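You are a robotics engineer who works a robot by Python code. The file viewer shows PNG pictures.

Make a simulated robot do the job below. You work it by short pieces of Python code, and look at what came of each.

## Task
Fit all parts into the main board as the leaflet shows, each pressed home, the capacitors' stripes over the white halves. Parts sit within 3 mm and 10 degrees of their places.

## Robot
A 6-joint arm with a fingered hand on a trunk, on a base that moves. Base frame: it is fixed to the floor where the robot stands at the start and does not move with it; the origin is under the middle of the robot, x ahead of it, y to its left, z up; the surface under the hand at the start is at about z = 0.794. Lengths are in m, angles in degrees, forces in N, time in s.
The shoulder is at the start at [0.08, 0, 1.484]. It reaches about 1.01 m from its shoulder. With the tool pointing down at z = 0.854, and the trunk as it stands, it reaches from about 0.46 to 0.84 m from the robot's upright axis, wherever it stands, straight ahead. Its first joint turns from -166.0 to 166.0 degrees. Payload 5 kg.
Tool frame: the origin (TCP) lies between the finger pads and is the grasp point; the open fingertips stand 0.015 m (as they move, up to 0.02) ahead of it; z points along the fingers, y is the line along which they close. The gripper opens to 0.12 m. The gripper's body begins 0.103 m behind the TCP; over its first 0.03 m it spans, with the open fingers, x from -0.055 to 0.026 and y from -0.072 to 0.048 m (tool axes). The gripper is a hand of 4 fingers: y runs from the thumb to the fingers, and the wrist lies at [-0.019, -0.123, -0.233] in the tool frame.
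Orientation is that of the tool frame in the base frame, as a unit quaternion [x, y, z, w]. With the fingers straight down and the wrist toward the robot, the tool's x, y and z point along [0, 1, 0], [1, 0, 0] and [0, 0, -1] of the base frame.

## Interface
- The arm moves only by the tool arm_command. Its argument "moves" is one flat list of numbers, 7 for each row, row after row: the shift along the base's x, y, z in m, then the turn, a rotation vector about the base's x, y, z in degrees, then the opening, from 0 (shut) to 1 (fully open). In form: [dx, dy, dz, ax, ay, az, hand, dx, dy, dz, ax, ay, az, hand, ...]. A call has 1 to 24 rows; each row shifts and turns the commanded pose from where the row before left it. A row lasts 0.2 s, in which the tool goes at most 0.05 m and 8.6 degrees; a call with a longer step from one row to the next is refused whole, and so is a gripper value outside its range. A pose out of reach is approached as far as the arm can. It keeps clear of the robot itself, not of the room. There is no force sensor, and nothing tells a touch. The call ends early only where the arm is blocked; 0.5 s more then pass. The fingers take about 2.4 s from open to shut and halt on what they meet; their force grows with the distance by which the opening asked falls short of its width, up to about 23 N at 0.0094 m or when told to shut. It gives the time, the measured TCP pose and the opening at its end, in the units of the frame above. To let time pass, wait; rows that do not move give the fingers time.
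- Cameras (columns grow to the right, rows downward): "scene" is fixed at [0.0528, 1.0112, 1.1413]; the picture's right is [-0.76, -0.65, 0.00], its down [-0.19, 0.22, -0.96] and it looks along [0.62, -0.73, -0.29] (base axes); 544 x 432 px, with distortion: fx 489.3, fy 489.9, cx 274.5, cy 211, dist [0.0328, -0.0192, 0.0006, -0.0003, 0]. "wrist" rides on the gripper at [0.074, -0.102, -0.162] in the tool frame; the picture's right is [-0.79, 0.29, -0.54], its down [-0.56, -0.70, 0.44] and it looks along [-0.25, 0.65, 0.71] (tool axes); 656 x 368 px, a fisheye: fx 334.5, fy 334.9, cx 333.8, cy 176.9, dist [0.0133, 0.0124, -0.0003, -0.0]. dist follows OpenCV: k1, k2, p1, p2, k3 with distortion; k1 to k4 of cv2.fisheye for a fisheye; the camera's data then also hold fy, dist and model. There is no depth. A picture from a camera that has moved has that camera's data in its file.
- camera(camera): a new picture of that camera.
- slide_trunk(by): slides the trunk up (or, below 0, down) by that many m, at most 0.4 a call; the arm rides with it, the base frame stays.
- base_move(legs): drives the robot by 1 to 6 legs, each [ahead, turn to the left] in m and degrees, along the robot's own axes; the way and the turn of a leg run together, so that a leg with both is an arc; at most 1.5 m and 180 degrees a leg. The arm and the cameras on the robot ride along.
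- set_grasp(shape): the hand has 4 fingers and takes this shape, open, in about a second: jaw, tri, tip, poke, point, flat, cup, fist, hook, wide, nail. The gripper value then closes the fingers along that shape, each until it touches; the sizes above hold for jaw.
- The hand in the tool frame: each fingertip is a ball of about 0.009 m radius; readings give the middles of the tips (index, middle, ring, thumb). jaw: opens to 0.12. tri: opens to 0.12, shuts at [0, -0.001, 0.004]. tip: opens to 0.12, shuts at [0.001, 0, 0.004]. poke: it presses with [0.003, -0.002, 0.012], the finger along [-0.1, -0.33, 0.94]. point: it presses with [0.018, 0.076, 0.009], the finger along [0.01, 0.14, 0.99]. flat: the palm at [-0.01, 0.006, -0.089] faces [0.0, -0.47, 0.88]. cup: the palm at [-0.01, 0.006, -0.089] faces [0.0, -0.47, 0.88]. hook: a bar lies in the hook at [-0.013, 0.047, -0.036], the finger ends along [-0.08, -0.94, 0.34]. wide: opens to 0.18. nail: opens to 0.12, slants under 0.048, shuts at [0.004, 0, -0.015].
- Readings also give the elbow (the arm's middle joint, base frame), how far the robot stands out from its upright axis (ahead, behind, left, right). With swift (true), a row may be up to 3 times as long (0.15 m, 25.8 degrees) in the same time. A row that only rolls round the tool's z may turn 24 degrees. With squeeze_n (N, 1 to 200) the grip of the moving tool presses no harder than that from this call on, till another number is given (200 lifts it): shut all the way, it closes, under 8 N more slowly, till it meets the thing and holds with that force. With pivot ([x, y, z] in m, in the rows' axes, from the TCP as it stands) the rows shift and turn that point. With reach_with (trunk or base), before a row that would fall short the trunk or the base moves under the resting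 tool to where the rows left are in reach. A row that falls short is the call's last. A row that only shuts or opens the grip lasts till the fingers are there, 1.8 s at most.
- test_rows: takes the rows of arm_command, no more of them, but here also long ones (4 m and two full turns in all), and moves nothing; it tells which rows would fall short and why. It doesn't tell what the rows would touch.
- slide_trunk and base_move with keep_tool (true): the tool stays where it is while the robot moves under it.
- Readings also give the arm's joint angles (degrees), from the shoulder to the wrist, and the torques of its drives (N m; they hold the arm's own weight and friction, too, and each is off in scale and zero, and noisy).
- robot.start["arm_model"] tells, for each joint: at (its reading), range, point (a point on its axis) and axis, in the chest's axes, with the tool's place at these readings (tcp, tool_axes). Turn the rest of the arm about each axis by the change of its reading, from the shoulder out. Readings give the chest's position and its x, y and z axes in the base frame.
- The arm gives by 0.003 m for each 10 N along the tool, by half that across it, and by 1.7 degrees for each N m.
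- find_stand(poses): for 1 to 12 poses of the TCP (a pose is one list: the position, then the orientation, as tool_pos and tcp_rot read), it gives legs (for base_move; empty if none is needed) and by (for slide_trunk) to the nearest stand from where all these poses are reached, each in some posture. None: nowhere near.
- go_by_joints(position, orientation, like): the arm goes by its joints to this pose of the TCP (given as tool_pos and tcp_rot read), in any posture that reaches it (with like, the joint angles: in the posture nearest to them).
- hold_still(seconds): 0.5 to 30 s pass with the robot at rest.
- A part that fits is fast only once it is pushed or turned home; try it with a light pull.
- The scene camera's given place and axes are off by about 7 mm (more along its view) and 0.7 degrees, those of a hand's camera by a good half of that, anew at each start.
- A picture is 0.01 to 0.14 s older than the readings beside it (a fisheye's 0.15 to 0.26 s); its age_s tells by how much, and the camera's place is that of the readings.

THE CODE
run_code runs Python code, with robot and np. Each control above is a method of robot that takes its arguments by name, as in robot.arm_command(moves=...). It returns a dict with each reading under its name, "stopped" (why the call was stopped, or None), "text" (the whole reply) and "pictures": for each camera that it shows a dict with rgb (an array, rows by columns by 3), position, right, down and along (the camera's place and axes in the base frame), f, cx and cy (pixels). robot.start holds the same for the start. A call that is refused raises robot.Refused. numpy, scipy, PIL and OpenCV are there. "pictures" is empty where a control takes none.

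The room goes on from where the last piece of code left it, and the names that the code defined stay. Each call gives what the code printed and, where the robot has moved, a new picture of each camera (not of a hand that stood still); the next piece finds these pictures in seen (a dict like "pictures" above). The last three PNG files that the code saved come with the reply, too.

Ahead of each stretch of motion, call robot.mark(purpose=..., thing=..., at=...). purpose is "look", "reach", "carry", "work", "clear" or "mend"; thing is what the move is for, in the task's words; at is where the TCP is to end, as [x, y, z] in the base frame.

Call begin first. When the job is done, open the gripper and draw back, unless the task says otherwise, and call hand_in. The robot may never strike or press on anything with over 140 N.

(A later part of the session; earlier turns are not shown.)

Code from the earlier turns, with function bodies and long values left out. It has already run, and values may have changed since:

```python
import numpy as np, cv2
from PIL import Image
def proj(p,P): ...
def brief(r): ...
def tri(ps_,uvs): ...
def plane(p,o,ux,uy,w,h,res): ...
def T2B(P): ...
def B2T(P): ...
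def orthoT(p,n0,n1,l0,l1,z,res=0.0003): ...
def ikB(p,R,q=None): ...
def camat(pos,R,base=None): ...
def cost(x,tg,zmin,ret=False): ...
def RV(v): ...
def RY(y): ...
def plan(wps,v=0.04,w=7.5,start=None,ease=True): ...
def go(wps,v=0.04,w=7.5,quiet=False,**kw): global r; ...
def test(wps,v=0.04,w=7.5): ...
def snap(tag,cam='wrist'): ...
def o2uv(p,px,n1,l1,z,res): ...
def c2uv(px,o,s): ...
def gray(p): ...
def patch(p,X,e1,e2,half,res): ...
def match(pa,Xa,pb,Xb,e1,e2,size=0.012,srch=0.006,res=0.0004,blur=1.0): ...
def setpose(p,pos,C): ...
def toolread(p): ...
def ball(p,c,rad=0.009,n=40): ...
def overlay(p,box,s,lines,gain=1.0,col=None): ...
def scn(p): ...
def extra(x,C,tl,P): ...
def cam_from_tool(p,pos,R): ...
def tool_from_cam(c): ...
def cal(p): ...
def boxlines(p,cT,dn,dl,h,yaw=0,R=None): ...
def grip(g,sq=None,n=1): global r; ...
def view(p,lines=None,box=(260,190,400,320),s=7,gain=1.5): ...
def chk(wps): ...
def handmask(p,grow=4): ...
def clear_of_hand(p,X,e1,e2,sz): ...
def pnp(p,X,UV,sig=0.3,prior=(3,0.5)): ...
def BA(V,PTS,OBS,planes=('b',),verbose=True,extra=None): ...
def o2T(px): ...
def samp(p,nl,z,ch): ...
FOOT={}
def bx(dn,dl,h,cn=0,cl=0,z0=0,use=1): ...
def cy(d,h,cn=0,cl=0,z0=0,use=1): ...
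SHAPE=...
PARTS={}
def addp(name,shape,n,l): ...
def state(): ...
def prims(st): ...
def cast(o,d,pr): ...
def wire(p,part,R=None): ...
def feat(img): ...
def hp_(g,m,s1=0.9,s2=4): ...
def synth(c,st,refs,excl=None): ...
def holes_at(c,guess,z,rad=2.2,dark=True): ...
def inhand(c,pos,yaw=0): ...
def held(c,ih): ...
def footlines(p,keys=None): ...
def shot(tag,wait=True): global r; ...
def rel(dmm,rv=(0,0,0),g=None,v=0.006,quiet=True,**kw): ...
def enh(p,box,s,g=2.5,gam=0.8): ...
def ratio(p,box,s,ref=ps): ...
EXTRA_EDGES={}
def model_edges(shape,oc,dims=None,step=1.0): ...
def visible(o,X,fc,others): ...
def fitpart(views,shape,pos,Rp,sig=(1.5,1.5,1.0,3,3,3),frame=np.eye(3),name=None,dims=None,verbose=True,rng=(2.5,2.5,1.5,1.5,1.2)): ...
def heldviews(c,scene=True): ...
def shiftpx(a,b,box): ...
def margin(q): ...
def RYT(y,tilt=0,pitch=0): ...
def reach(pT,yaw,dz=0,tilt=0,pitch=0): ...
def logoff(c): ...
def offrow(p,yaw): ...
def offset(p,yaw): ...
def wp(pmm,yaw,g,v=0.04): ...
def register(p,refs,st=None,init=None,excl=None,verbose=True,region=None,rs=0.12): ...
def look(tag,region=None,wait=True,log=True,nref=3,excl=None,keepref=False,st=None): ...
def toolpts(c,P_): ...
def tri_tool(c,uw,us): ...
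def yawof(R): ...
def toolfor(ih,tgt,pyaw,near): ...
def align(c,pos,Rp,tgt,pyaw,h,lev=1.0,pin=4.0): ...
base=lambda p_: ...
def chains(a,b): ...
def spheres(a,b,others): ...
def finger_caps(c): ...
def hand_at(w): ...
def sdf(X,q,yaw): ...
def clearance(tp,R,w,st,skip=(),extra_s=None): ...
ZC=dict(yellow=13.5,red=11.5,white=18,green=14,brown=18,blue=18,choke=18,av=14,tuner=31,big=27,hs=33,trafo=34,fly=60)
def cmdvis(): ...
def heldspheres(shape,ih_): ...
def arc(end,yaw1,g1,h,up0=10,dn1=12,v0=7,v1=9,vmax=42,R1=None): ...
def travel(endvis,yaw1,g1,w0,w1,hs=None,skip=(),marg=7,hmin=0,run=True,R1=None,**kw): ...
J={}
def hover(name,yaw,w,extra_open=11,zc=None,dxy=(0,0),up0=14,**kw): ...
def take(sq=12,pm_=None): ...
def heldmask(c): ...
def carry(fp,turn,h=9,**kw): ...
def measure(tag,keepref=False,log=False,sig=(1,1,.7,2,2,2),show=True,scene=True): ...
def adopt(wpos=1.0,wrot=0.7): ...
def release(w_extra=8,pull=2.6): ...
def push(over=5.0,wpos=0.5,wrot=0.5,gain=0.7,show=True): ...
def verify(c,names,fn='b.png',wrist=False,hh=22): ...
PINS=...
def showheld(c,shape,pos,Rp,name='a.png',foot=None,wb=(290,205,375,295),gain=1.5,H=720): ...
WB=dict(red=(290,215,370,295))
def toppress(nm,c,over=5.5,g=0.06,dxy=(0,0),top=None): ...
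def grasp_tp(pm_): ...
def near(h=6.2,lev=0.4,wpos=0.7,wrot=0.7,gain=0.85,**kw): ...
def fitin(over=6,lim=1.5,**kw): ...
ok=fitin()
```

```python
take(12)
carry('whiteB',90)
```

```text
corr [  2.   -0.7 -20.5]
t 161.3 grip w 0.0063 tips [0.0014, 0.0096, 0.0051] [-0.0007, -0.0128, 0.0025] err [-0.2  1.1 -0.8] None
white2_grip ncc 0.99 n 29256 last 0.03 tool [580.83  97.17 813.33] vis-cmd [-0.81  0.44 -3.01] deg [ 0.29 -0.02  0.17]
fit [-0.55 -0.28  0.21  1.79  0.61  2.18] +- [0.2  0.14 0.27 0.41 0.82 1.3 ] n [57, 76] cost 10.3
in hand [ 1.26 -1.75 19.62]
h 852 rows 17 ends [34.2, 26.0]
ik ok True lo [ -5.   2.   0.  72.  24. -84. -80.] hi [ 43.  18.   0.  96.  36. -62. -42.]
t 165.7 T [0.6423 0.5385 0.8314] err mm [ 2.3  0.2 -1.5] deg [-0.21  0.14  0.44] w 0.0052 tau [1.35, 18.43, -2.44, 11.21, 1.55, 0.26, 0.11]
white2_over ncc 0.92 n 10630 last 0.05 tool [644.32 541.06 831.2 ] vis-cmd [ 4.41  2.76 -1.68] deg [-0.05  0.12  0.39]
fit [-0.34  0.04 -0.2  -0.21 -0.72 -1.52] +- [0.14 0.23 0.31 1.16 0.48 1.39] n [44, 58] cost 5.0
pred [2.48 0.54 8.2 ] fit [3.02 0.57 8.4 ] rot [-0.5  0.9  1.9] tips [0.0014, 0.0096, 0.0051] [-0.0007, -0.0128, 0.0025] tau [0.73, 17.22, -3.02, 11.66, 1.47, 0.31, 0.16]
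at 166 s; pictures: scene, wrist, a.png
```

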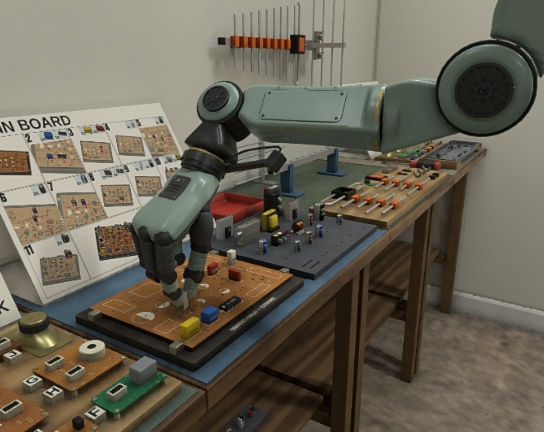

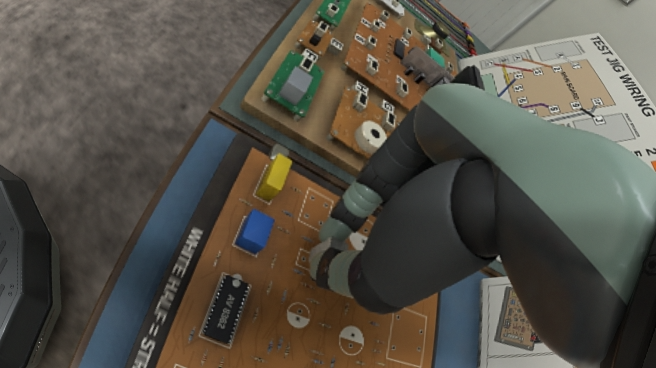

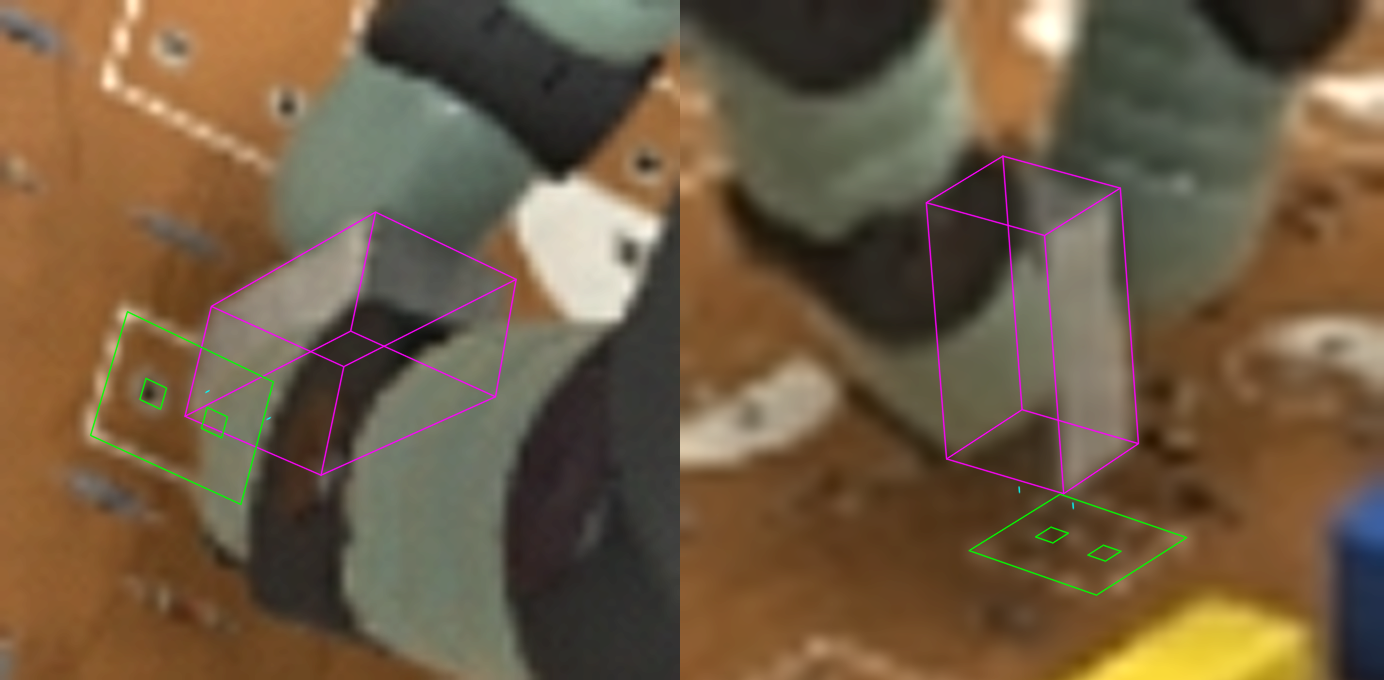

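```python
ok=fitin()
print(ok)
if ok:
    release()
import inspect
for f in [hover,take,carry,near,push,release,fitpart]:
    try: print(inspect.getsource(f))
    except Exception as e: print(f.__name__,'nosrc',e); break
for k in PARTS: print(k,{a:(np.round(b,1).tolist() if isinstance(b,np.ndarray) else b) for a,b in PARTS[k].items()})
for k in FOOT: print(k,FOOT[k])
for k in SHAPE: print(k,SHAPE[k])
print(PINS)
```

```text
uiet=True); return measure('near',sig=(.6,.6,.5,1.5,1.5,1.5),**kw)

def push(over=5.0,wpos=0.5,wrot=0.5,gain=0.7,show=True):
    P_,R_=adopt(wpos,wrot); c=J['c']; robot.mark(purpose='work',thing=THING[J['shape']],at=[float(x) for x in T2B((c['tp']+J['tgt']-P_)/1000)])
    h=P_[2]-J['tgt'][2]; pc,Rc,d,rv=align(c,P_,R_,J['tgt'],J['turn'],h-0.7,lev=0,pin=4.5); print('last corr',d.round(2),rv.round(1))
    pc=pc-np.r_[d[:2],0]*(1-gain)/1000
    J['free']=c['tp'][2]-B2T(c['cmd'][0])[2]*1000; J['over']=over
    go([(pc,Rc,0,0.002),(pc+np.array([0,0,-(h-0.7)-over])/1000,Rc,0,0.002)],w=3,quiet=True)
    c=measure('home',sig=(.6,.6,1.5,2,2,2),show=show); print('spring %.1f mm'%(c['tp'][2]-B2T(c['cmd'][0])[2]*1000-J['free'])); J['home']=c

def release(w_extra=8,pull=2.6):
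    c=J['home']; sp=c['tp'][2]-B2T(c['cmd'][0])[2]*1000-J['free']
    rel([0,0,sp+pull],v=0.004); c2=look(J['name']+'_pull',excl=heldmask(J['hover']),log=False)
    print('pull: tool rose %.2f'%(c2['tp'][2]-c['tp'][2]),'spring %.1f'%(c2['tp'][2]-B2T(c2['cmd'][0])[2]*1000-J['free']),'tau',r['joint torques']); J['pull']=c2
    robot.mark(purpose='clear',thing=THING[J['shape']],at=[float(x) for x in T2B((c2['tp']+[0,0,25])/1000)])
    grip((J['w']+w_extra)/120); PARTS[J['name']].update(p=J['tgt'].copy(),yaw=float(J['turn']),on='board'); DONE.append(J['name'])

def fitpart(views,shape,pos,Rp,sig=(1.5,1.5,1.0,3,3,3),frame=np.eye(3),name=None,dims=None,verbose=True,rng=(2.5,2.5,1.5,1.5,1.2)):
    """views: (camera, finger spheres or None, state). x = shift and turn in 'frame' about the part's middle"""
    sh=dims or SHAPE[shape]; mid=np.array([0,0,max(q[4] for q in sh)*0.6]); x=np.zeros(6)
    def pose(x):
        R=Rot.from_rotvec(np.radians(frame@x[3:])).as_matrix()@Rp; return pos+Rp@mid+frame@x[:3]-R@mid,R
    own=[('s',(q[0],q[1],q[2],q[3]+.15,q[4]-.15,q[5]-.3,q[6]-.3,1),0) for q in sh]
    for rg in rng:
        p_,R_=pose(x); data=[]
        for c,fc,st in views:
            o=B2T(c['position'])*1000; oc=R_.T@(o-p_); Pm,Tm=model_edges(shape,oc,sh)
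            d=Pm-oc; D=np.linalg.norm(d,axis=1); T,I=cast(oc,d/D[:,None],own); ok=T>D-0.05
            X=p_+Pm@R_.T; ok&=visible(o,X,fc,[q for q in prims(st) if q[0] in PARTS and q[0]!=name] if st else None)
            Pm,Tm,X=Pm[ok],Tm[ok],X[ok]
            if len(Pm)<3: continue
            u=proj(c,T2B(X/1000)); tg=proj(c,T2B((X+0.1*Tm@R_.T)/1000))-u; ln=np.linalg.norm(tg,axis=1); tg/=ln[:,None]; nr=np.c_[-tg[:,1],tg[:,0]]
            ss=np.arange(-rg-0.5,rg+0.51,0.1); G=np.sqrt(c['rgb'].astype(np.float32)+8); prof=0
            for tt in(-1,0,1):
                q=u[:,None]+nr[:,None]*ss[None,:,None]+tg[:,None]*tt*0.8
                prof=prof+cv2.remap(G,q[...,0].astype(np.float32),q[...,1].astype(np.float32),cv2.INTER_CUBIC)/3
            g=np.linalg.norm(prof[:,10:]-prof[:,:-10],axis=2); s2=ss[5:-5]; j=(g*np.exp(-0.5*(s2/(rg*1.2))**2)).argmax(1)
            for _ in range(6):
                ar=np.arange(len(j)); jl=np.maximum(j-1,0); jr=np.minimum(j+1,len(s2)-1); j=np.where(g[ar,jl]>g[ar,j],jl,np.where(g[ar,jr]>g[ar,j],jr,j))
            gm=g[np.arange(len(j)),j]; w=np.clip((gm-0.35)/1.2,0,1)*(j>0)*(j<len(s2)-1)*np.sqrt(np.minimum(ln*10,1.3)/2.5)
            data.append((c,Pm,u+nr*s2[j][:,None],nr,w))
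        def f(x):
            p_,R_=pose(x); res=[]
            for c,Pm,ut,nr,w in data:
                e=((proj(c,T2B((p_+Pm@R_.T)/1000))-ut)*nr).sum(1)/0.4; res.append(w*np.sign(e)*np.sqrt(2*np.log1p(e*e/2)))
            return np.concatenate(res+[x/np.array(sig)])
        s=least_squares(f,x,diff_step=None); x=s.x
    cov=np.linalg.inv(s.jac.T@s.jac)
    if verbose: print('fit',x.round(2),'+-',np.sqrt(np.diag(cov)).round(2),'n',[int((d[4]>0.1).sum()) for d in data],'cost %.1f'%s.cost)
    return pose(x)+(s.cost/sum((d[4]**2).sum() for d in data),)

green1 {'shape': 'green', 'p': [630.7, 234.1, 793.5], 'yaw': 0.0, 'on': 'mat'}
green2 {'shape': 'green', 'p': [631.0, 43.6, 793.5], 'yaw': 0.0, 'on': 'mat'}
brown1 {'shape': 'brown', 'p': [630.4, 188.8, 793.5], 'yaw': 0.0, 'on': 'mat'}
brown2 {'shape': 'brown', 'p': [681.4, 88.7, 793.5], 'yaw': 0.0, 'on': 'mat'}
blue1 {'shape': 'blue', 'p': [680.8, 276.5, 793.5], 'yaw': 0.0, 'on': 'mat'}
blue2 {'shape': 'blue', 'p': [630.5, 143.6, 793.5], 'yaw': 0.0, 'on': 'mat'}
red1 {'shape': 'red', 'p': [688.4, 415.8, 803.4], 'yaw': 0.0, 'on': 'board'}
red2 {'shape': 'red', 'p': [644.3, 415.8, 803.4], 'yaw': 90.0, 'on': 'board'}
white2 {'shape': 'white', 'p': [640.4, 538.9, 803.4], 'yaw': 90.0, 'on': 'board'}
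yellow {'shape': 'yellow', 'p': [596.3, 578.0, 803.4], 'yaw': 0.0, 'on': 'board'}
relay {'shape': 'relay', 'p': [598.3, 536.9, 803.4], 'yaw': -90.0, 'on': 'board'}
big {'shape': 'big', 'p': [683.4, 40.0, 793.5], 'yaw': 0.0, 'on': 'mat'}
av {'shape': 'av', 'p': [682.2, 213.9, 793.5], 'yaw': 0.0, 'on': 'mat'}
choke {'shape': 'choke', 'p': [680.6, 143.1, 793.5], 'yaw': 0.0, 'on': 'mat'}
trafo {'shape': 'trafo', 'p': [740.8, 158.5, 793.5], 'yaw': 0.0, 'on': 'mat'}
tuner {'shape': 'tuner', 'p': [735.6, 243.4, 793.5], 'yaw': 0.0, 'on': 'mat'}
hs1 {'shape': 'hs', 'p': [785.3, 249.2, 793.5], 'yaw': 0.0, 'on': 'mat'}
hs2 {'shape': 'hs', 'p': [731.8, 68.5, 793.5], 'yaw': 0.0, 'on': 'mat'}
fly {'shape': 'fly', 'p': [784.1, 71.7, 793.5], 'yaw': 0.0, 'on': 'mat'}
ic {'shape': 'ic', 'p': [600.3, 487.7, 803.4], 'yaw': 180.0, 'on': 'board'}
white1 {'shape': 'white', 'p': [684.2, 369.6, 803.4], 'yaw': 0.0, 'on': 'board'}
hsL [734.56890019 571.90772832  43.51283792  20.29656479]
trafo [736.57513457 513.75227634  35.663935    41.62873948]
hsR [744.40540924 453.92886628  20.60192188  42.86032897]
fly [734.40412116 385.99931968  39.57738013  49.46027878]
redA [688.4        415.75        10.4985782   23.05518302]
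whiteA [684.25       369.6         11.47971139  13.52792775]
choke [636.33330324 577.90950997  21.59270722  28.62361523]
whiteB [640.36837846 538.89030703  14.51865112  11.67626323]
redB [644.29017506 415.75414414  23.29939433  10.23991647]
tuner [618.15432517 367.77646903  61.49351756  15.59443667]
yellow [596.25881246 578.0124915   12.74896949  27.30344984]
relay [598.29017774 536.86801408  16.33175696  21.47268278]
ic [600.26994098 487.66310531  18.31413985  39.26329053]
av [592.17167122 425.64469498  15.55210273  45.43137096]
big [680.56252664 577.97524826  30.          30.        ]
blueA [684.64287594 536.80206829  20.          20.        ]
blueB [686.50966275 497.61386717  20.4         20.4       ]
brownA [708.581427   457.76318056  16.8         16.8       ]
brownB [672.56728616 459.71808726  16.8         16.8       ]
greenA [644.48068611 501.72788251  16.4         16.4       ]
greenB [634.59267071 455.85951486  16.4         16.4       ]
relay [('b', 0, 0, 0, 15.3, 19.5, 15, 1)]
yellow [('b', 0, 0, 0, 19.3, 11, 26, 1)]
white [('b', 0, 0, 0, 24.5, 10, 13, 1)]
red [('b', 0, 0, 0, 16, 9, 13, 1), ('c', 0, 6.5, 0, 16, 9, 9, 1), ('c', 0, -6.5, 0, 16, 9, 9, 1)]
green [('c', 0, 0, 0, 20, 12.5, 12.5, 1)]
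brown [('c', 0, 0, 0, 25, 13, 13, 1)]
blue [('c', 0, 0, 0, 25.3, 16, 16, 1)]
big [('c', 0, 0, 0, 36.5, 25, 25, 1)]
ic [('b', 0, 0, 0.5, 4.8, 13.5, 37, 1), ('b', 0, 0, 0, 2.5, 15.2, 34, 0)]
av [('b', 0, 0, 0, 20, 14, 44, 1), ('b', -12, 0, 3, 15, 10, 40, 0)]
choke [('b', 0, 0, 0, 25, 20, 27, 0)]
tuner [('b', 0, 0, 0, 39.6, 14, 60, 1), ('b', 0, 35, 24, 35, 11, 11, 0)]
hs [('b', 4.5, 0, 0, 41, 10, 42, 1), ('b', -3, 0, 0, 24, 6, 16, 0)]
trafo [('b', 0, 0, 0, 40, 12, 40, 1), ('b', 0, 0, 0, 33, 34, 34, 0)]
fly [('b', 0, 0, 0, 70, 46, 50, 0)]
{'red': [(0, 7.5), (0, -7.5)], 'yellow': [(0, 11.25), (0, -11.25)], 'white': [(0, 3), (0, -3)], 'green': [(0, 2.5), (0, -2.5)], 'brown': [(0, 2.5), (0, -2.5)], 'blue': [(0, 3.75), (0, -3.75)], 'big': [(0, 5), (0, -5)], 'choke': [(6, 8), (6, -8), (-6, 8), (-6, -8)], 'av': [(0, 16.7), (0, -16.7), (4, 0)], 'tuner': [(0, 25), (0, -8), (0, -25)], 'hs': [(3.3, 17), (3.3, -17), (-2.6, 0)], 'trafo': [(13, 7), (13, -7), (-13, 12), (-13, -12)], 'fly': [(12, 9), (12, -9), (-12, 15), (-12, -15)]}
at 173 s; pictures: scene, wrist, a.png
```

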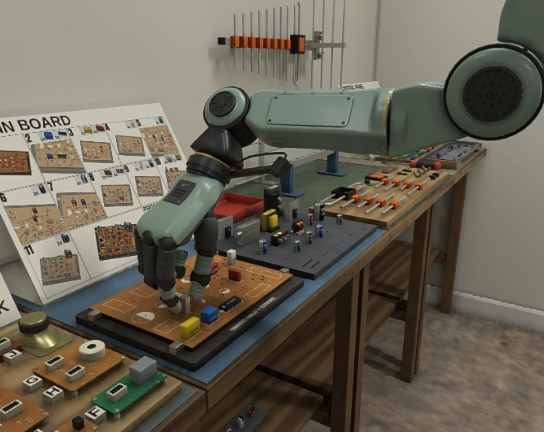

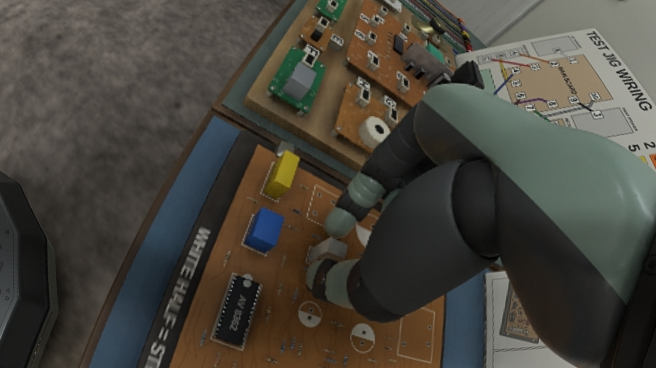

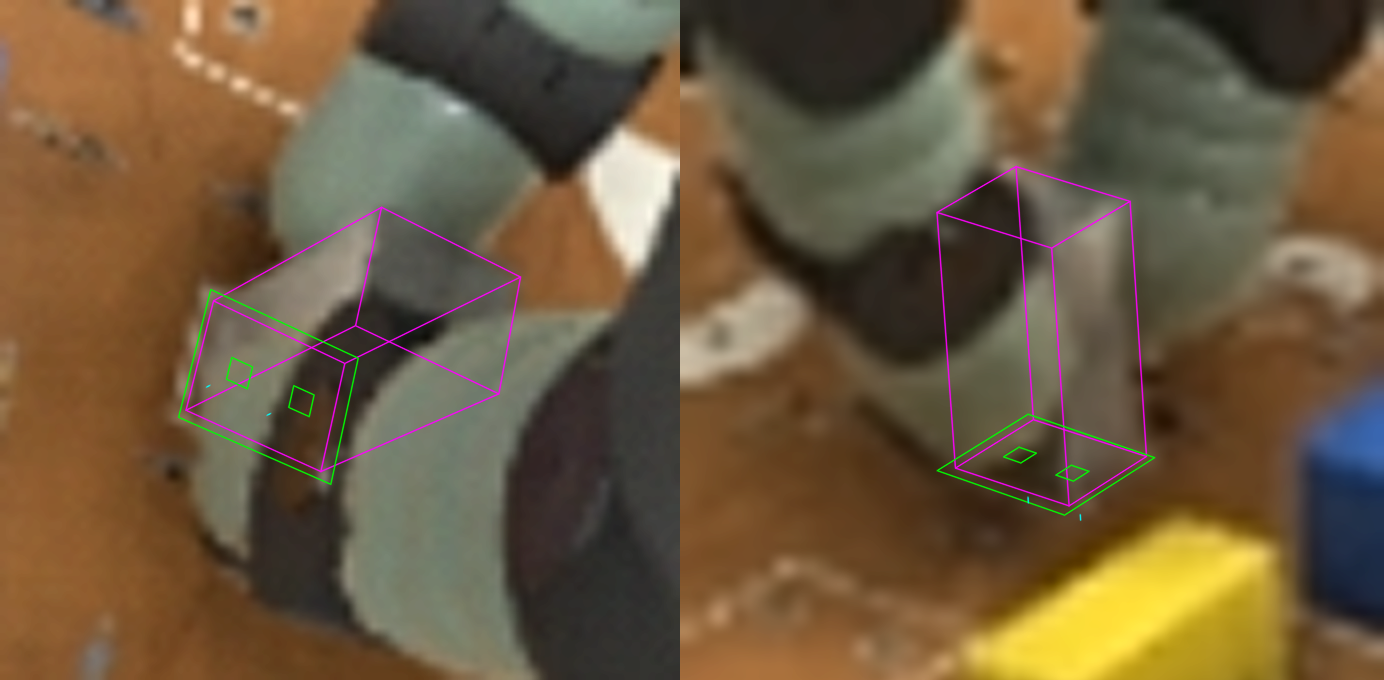

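```python
ch,cp=J['home'],J['pull']
print('home spring',ch['tp'][2]-B2T(ch['cmd'][0])[2]*1000-J['free'],'rose',cp['tp'][2]-ch['tp'][2],'pull spring',cp['tp'][2]-B2T(cp['cmd'][0])[2]*1000-J['free'])
```

```text
home spring 5.6340135088516945 rose 1.3644100750094594 pull spring -1.2355899249904496
at 173 s; pictures: none, as the robot has not moved
```

```python
c=J['hover']; ims=[]
for nm in ['green1','brown1','blue1','blue2','brown2']:
    v=PARTS[nm]; u=proj(c,T2B((v['p']+[0,0,12])/1000))[0].round().astype(int)
    ims.append(overlay(c,(u[0]-20,u[1]-20,u[0]+20,u[1]+20),8,[],1.5))
s_=scn(c['scene']); im2=[]
for nm in ['green1','brown1','blue1','blue2','brown2']:
    v=PARTS[nm]; u=proj(s_,T2B((v['p']+[0,0,12])/1000))[0].round().astype(int)
    im2.append(overlay(s_,(u[0]-16,u[1]-16,u[0]+16,u[1]+16),10,[],1.5))
Image.fromarray(np.vstack([np.hstack(ims),np.hstack(im2)])).save('a.png')
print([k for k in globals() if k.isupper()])
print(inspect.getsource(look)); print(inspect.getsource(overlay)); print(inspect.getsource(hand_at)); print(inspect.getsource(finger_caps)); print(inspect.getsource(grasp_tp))
```

```text
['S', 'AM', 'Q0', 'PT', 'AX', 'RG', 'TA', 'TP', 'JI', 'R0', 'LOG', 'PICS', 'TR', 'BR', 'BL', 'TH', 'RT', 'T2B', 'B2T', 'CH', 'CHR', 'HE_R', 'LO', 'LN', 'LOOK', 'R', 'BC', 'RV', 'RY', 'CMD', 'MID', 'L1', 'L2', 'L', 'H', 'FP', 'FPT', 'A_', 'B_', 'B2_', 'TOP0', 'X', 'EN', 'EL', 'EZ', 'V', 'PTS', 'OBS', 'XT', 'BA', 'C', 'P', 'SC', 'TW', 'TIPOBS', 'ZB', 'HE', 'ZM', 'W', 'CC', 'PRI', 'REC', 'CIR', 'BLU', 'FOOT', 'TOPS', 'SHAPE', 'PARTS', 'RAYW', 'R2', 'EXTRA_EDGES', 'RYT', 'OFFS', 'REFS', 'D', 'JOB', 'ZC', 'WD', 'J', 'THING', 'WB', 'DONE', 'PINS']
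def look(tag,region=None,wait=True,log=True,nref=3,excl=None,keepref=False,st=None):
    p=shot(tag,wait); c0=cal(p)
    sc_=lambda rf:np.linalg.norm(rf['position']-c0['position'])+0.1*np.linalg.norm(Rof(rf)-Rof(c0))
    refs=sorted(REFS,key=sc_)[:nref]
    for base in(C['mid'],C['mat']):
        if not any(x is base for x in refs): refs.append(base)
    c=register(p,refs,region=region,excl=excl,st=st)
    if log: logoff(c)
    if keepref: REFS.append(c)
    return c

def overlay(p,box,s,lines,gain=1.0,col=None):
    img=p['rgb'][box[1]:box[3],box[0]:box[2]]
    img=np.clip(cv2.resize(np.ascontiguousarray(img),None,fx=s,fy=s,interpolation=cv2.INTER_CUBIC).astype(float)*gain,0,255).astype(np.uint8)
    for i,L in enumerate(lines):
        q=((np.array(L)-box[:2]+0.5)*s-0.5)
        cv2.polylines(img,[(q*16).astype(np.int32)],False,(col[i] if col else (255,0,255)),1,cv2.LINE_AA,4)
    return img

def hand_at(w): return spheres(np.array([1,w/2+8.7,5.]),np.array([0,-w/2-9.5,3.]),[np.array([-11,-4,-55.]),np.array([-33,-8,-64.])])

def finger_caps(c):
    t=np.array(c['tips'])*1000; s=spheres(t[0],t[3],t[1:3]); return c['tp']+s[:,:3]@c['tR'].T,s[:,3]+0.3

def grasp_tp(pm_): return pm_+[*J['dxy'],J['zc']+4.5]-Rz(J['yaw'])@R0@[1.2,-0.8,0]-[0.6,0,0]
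at 173 s; pictures: a.png
```

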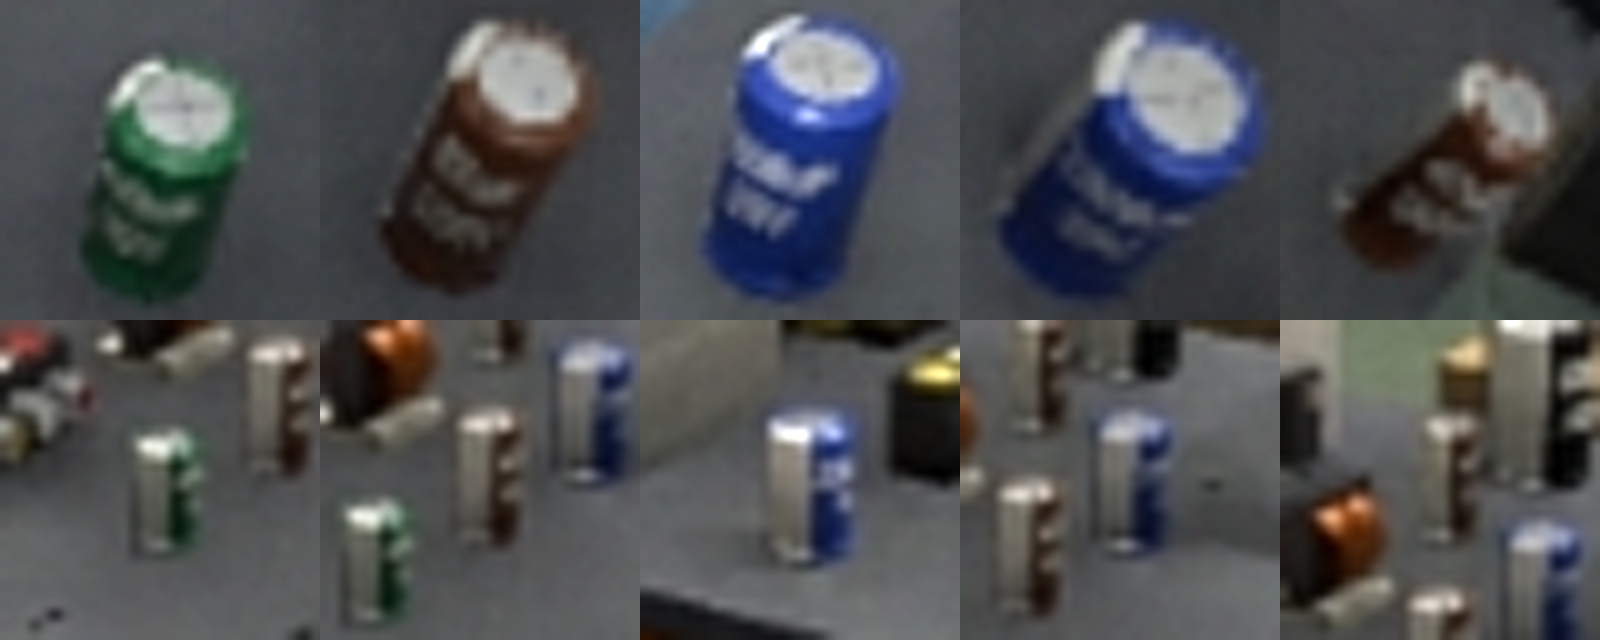

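```python
def unwrap(cam,shape,pos,Rp,fc=None,st=None,name=None,res=4):
    q=SHAPE[shape][0]; rad=q[5]/2; Ht=q[4]; a=np.radians(np.arange(-180,180,1.0))+np.pi/2   # 0 = +l (stripe)
    rows=[(rr,Ht,(0,1)) for rr in np.arange(0.3*rad,rad-0.2,1/res)]+[(rad,z,(1,0)) for z in np.arange(Ht-0.3,0,-1/res)]
    Pm=np.array([np.c_[rr*np.cos(a),rr*np.sin(a),np.full(360,z)] for rr,z,_ in rows]); Nm=np.array([np.c_[k[0]*np.cos(a),k[0]*np.sin(a),np.full(360,k[1])] for _,_,k in rows])
    X=(pos+Pm@Rp.T).reshape(-1,3); N=(Nm@Rp.T).reshape(-1,3); o=B2T(cam['position'])*1000; d=o-X; d/=np.linalg.norm(d,axis=1)[:,None]
    ok=(d*N).sum(1)>0.15
    if fc is not None: ok&=visible(o,X,fc,[q for q in prims(st) if q[0] in PARTS and q[0]!=name] if st else None)
    u=proj(cam,T2B(X/1000)).astype(np.float32).reshape(len(rows),360,2)
    im=cv2.remap(cam['rgb'],u[...,0],u[...,1],cv2.INTER_CUBIC); return im,ok.reshape(len(rows),360)
def unwrapimg(cam,shape,pos,Rp,fc=None,st=None,name=None,gain=1.5,marks=(-35,0,35)):
    im,ok=unwrap(cam,shape,pos,Rp,fc,st,name); im=np.clip(im*gain*np.where(ok,1,0.25)[...,None],0,255).astype(np.uint8); im=cv2.resize(im,None,fx=2,fy=2)
    for m in marks: im[::4,2*(180+m)]=(255,0,255)
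    return im
c=J['hover']; s_=scn(c['scene']); rows=[]
for nm in ['green1','brown1','blue1','blue2']:
    v=PARTS[nm]; o=fitpart(heldviews(c),v['shape'],v['p'],np.eye(3),sig=(.6,.6,.3,.2,.2,.5),name=nm)
    rows.append(np.hstack([unwrapimg(cam,v['shape'],o[0],np.eye(3)) for cam in(c,s_)]))
Image.fromarray(np.vstack(rows)).save('a.png')
```

```text
fit [-0.17 -0.25 -0.37  0.03 -0.15  0.  ] +- [0.19 0.1  0.21 0.19 0.19 0.5 ] n [86, 81] cost 19.2
fit [-0.09 -0.08 -0.21 -0.01 -0.17 -0.  ] +- [0.2  0.09 0.23 0.19 0.19 0.5 ] n [86, 97] cost 22.9
fit [-0.29  0.28 -0.33  0.08 -0.17 -0.  ] +- [0.21 0.12 0.19 0.19 0.19 0.5 ] n [109, 113] cost 29.2
fit [-0.12  0.12 -0.36  0.01 -0.25 -0.  ] +- [0.2  0.11 0.23 0.19 0.19 0.5 ] n [101, 101] cost 25.9
at 173 s; pictures: a.png
```

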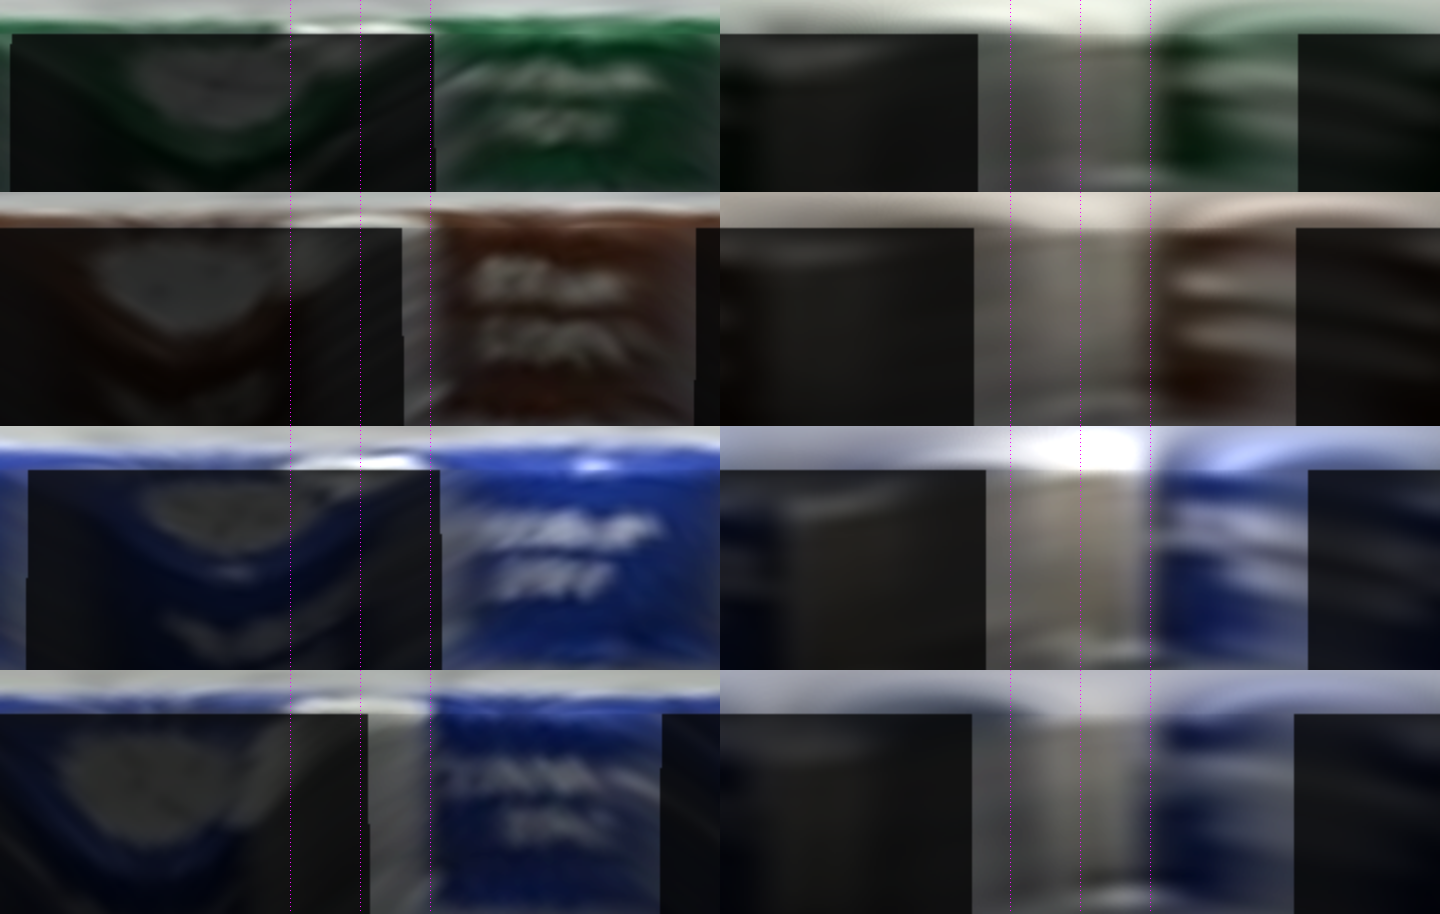

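```python
for sh in ['green','brown','blue','big']:
    q=SHAPE[sh][0]; rad=q[5]/2; Ht=q[4]; E=[]
    for a in np.radians([90-36,90+36]):
        u=np.array([np.cos(a),np.sin(a),0]); zz=np.linspace(2.5,Ht-1.5,int(Ht))
        E.append((u*rad+np.c_[0*zz,0*zz,zz],np.tile([0,0,1.],(len(zz),1))))
        rr=np.linspace(0.78,0.93,4)*rad; E.append((rr[:,None]*u+[0,0,Ht],np.tile(u,(4,1))))
    EXTRA_EDGES[sh]=E
def showcap(c,pos,Rp,fn='c.png'):
    fc=finger_caps(c); Image.fromarray(np.vstack([unwrapimg(cam,J['shape'],pos,Rp,fc,c['state'],J['name'],gain=2.2,marks=(-36,0,36,97)) for cam in(c,scn(c['scene']))])).resize((1440,int(4*4*2*(SHAPE[J['shape']][0][4]+4)))).save(fn)
c=hover('green1',-45,12.5)
verify(c,['white2'])
showheld(c,'green',J['pm'],np.eye(3),wb=(270,205,370,305))
showcap(c,J['pm'],np.eye(3))
```

```text
h 855 rows 19 ends [2.3, 10.2]
ik ok True lo [ -5.  -3.   0.  72. -24. -82. -80.] hi [  9.  17.   0. 101.  37. -61.  42.]
t 176.9 T [0.6319 0.2334 0.832 ] err mm [ 1.5  1.6 -0.1] deg [-0.04  0.11  0.25] w 0.022 tau [1.39, 11.25, -3.12, 12.23, -0.49, 1.34, 0.2]
green1_hover ncc 0.94 n 36611 last 0.07 tool [630.78 233.2  830.4 ] vis-cmd [ 0.45  1.41 -1.73] deg [0.26 0.29 0.18]
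fit [-0.44 -0.66  0.01 -0.11  0.03 -0.02] +- [0.09 0.22 0.27 0.2  0.19 0.48] n [74, 89] cost 15.9
part [630.22 233.38 793.51] map [630.66 234.06 793.5 ]
seat white2 [-0.07 -0.2   0.56] [-0.1 -0.3  0.3] 0.26
at 177 s; pictures: scene, wrist, b.png, a.png, c.png
```

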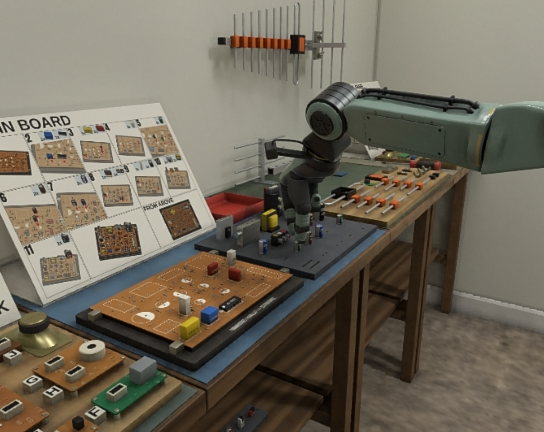

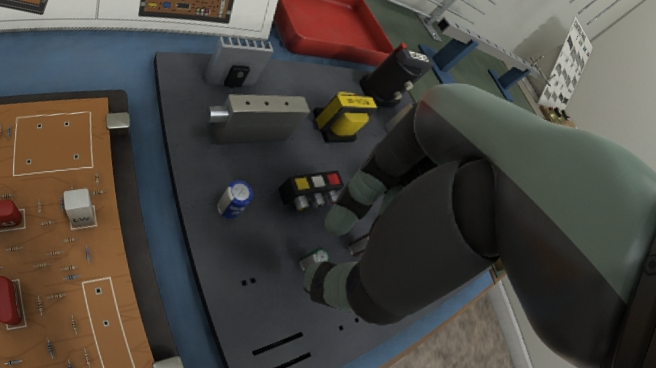

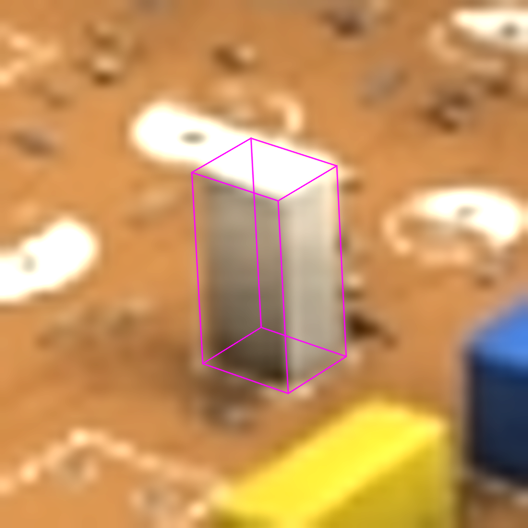

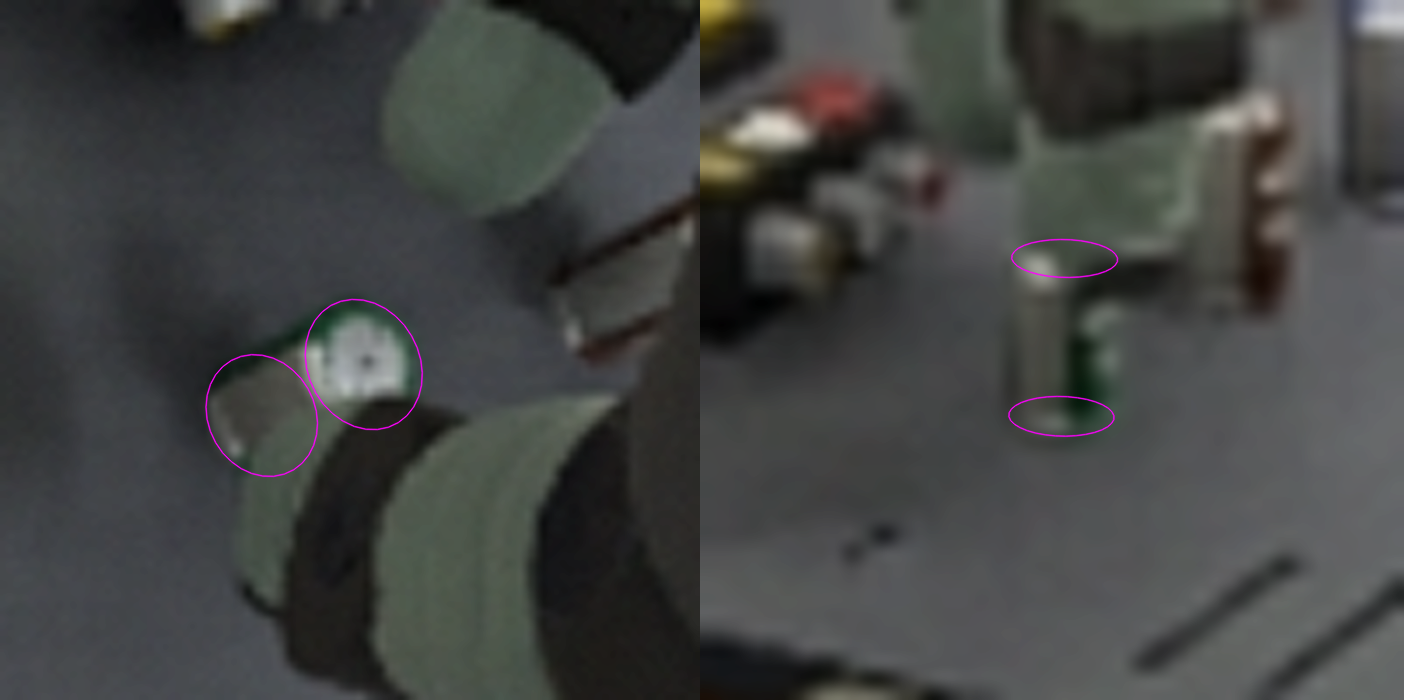

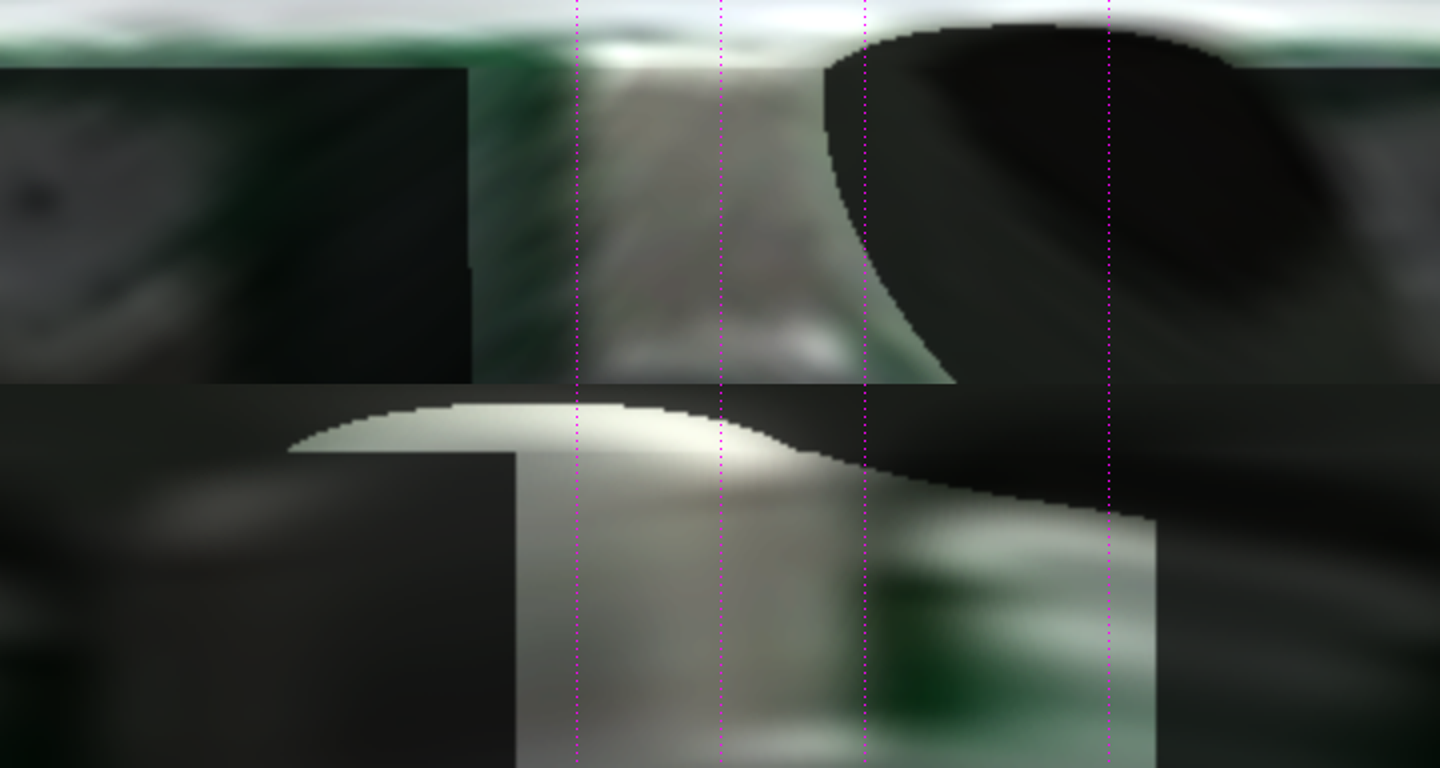

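```python
def setstripes(half=34.5):
    for sh in ['green','brown','blue','big']:
        q=SHAPE[sh][0]; rad=q[5]/2; Ht=q[4]; E=[]
        for a in np.radians([90-half,90+half]):
            u=np.array([np.cos(a),np.sin(a),0]); zz=np.linspace(2.5,Ht-1.5,int(Ht))
            E.append((u*rad+np.c_[0*zz,0*zz,zz],np.tile([0,0,1.],(len(zz),1))))
            rr=np.linspace(0.78,0.93,4)*rad; E.append((rr[:,None]*u+[0,0,Ht],np.tile(u,(4,1))))
        EXTRA_EDGES[sh]=E
setstripes()
c=take(12)
pos,Rp=held(c,J['ih']); print(c['tips'][0],c['tips'][3])
showheld(c,'green',pos,Rp,wb=(280,205,380,305),gain=2); showcap(c,pos,Rp)
```

```text
corr [ -1.2  -0.9 -18.4]
t 179.5 grip w 0.0075 tips [0.0023, 0.0104, 0.0053] [-0.0007, -0.015, 0.0035] err [ 1.1  1.8 -2.4] None
green1_grip ncc 0.99 n 40007 last 0.01 tool [629.46 231.97 812.39] vis-cmd [ 0.35  1.08 -1.34] deg [0.24 0.21 0.21]
fit [-1.34  0.53 -0.01 -1.29  0.77 -0.8 ] +- [0.13 0.24 0.28 0.76 0.72 1.45] n [63, 58] cost 6.2
in hand [ 1.05 -1.68 18.91]
[0.0023, 0.0104, 0.0053] [-0.0007, -0.015, 0.0035]
at 180 s; pictures: scene, wrist, a.png, c.png
```

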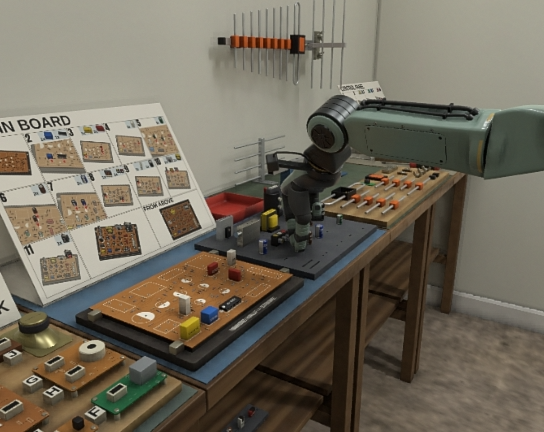

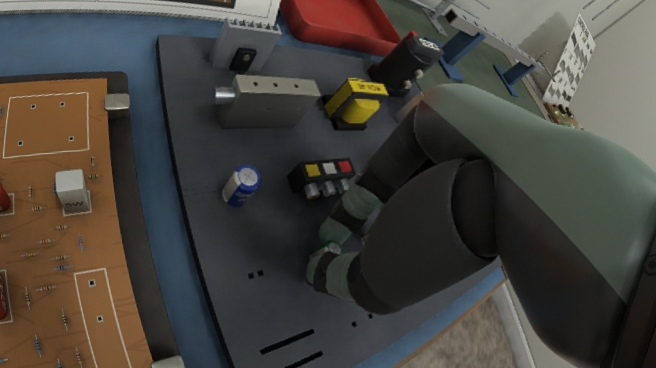

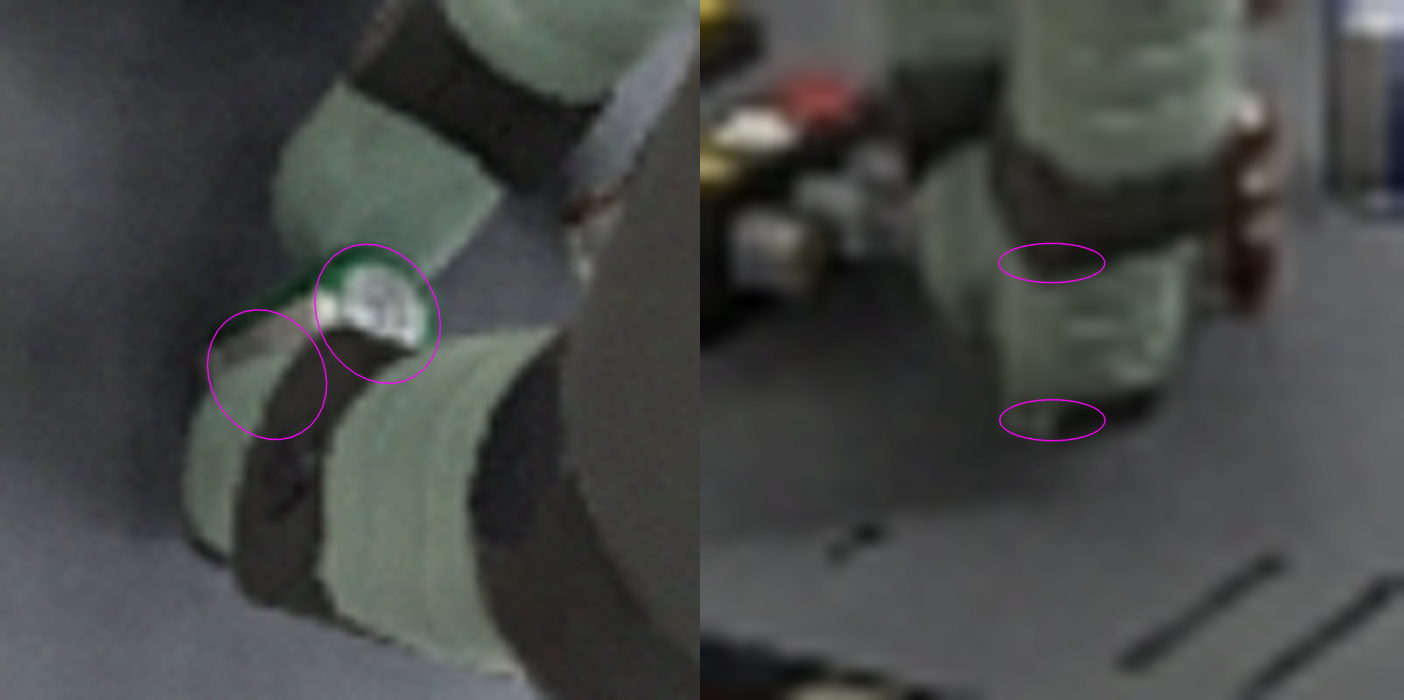

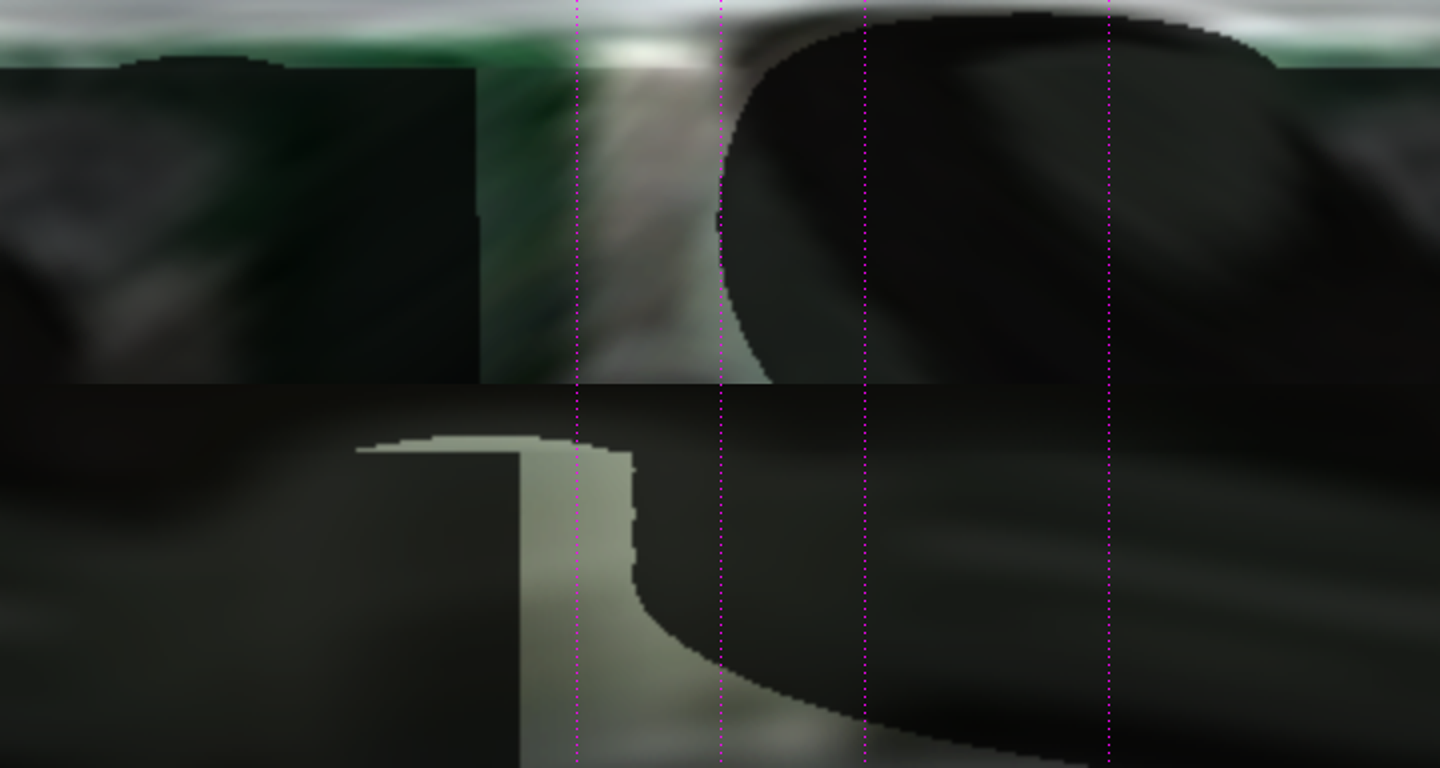

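```python
WB['green']=WB['brown']=WB['blue']=(275,205,375,305)
c=carry('greenA',180)
showcap(c,*J['fit'][:2])
```

```text
h 855 rows 27 ends [11.8, 9.9]
ik ok True lo [  -6.   -2.    0.   39.  -24. -104. -130.] hi [ 15.  37.   0. 101.  37. -61.  43.]
t 185.7 T [0.6423 0.4994 0.8301] err mm [ 0.4 -0.5 -2. ] deg [-0.    0.36  0.51] w 0.0069 tau [0.53, 23.22, -2.6, 9.71, 1.13, -0.63, 0.16]
green1_over ncc 0.96 n 24138 last 0.07 tool [644.43 501.92 830.09] vis-cmd [ 2.53  2.07 -2.05] deg [-0.16  0.15  0.33]
fit [ 0.2   0.14  1.    0.72 -0.4   0.78] +- [0.18 0.28 0.38 1.23 0.75 1.45] n [61, 12] cost 8.0
pred [ 0.39 -1.78  7.79] fit [ 0.32 -1.88  6.8 ] rot [ 1.1 -1.2 -0.4] tips [0.0023, 0.0104, 0.0053] [0.0009, -0.0144, 0.0027] tau [1.12, 22.39, -2.89, 9.61, 1.12, -0.78, 0.18]
at 186 s; pictures: scene, wrist, a.png, c.png
```

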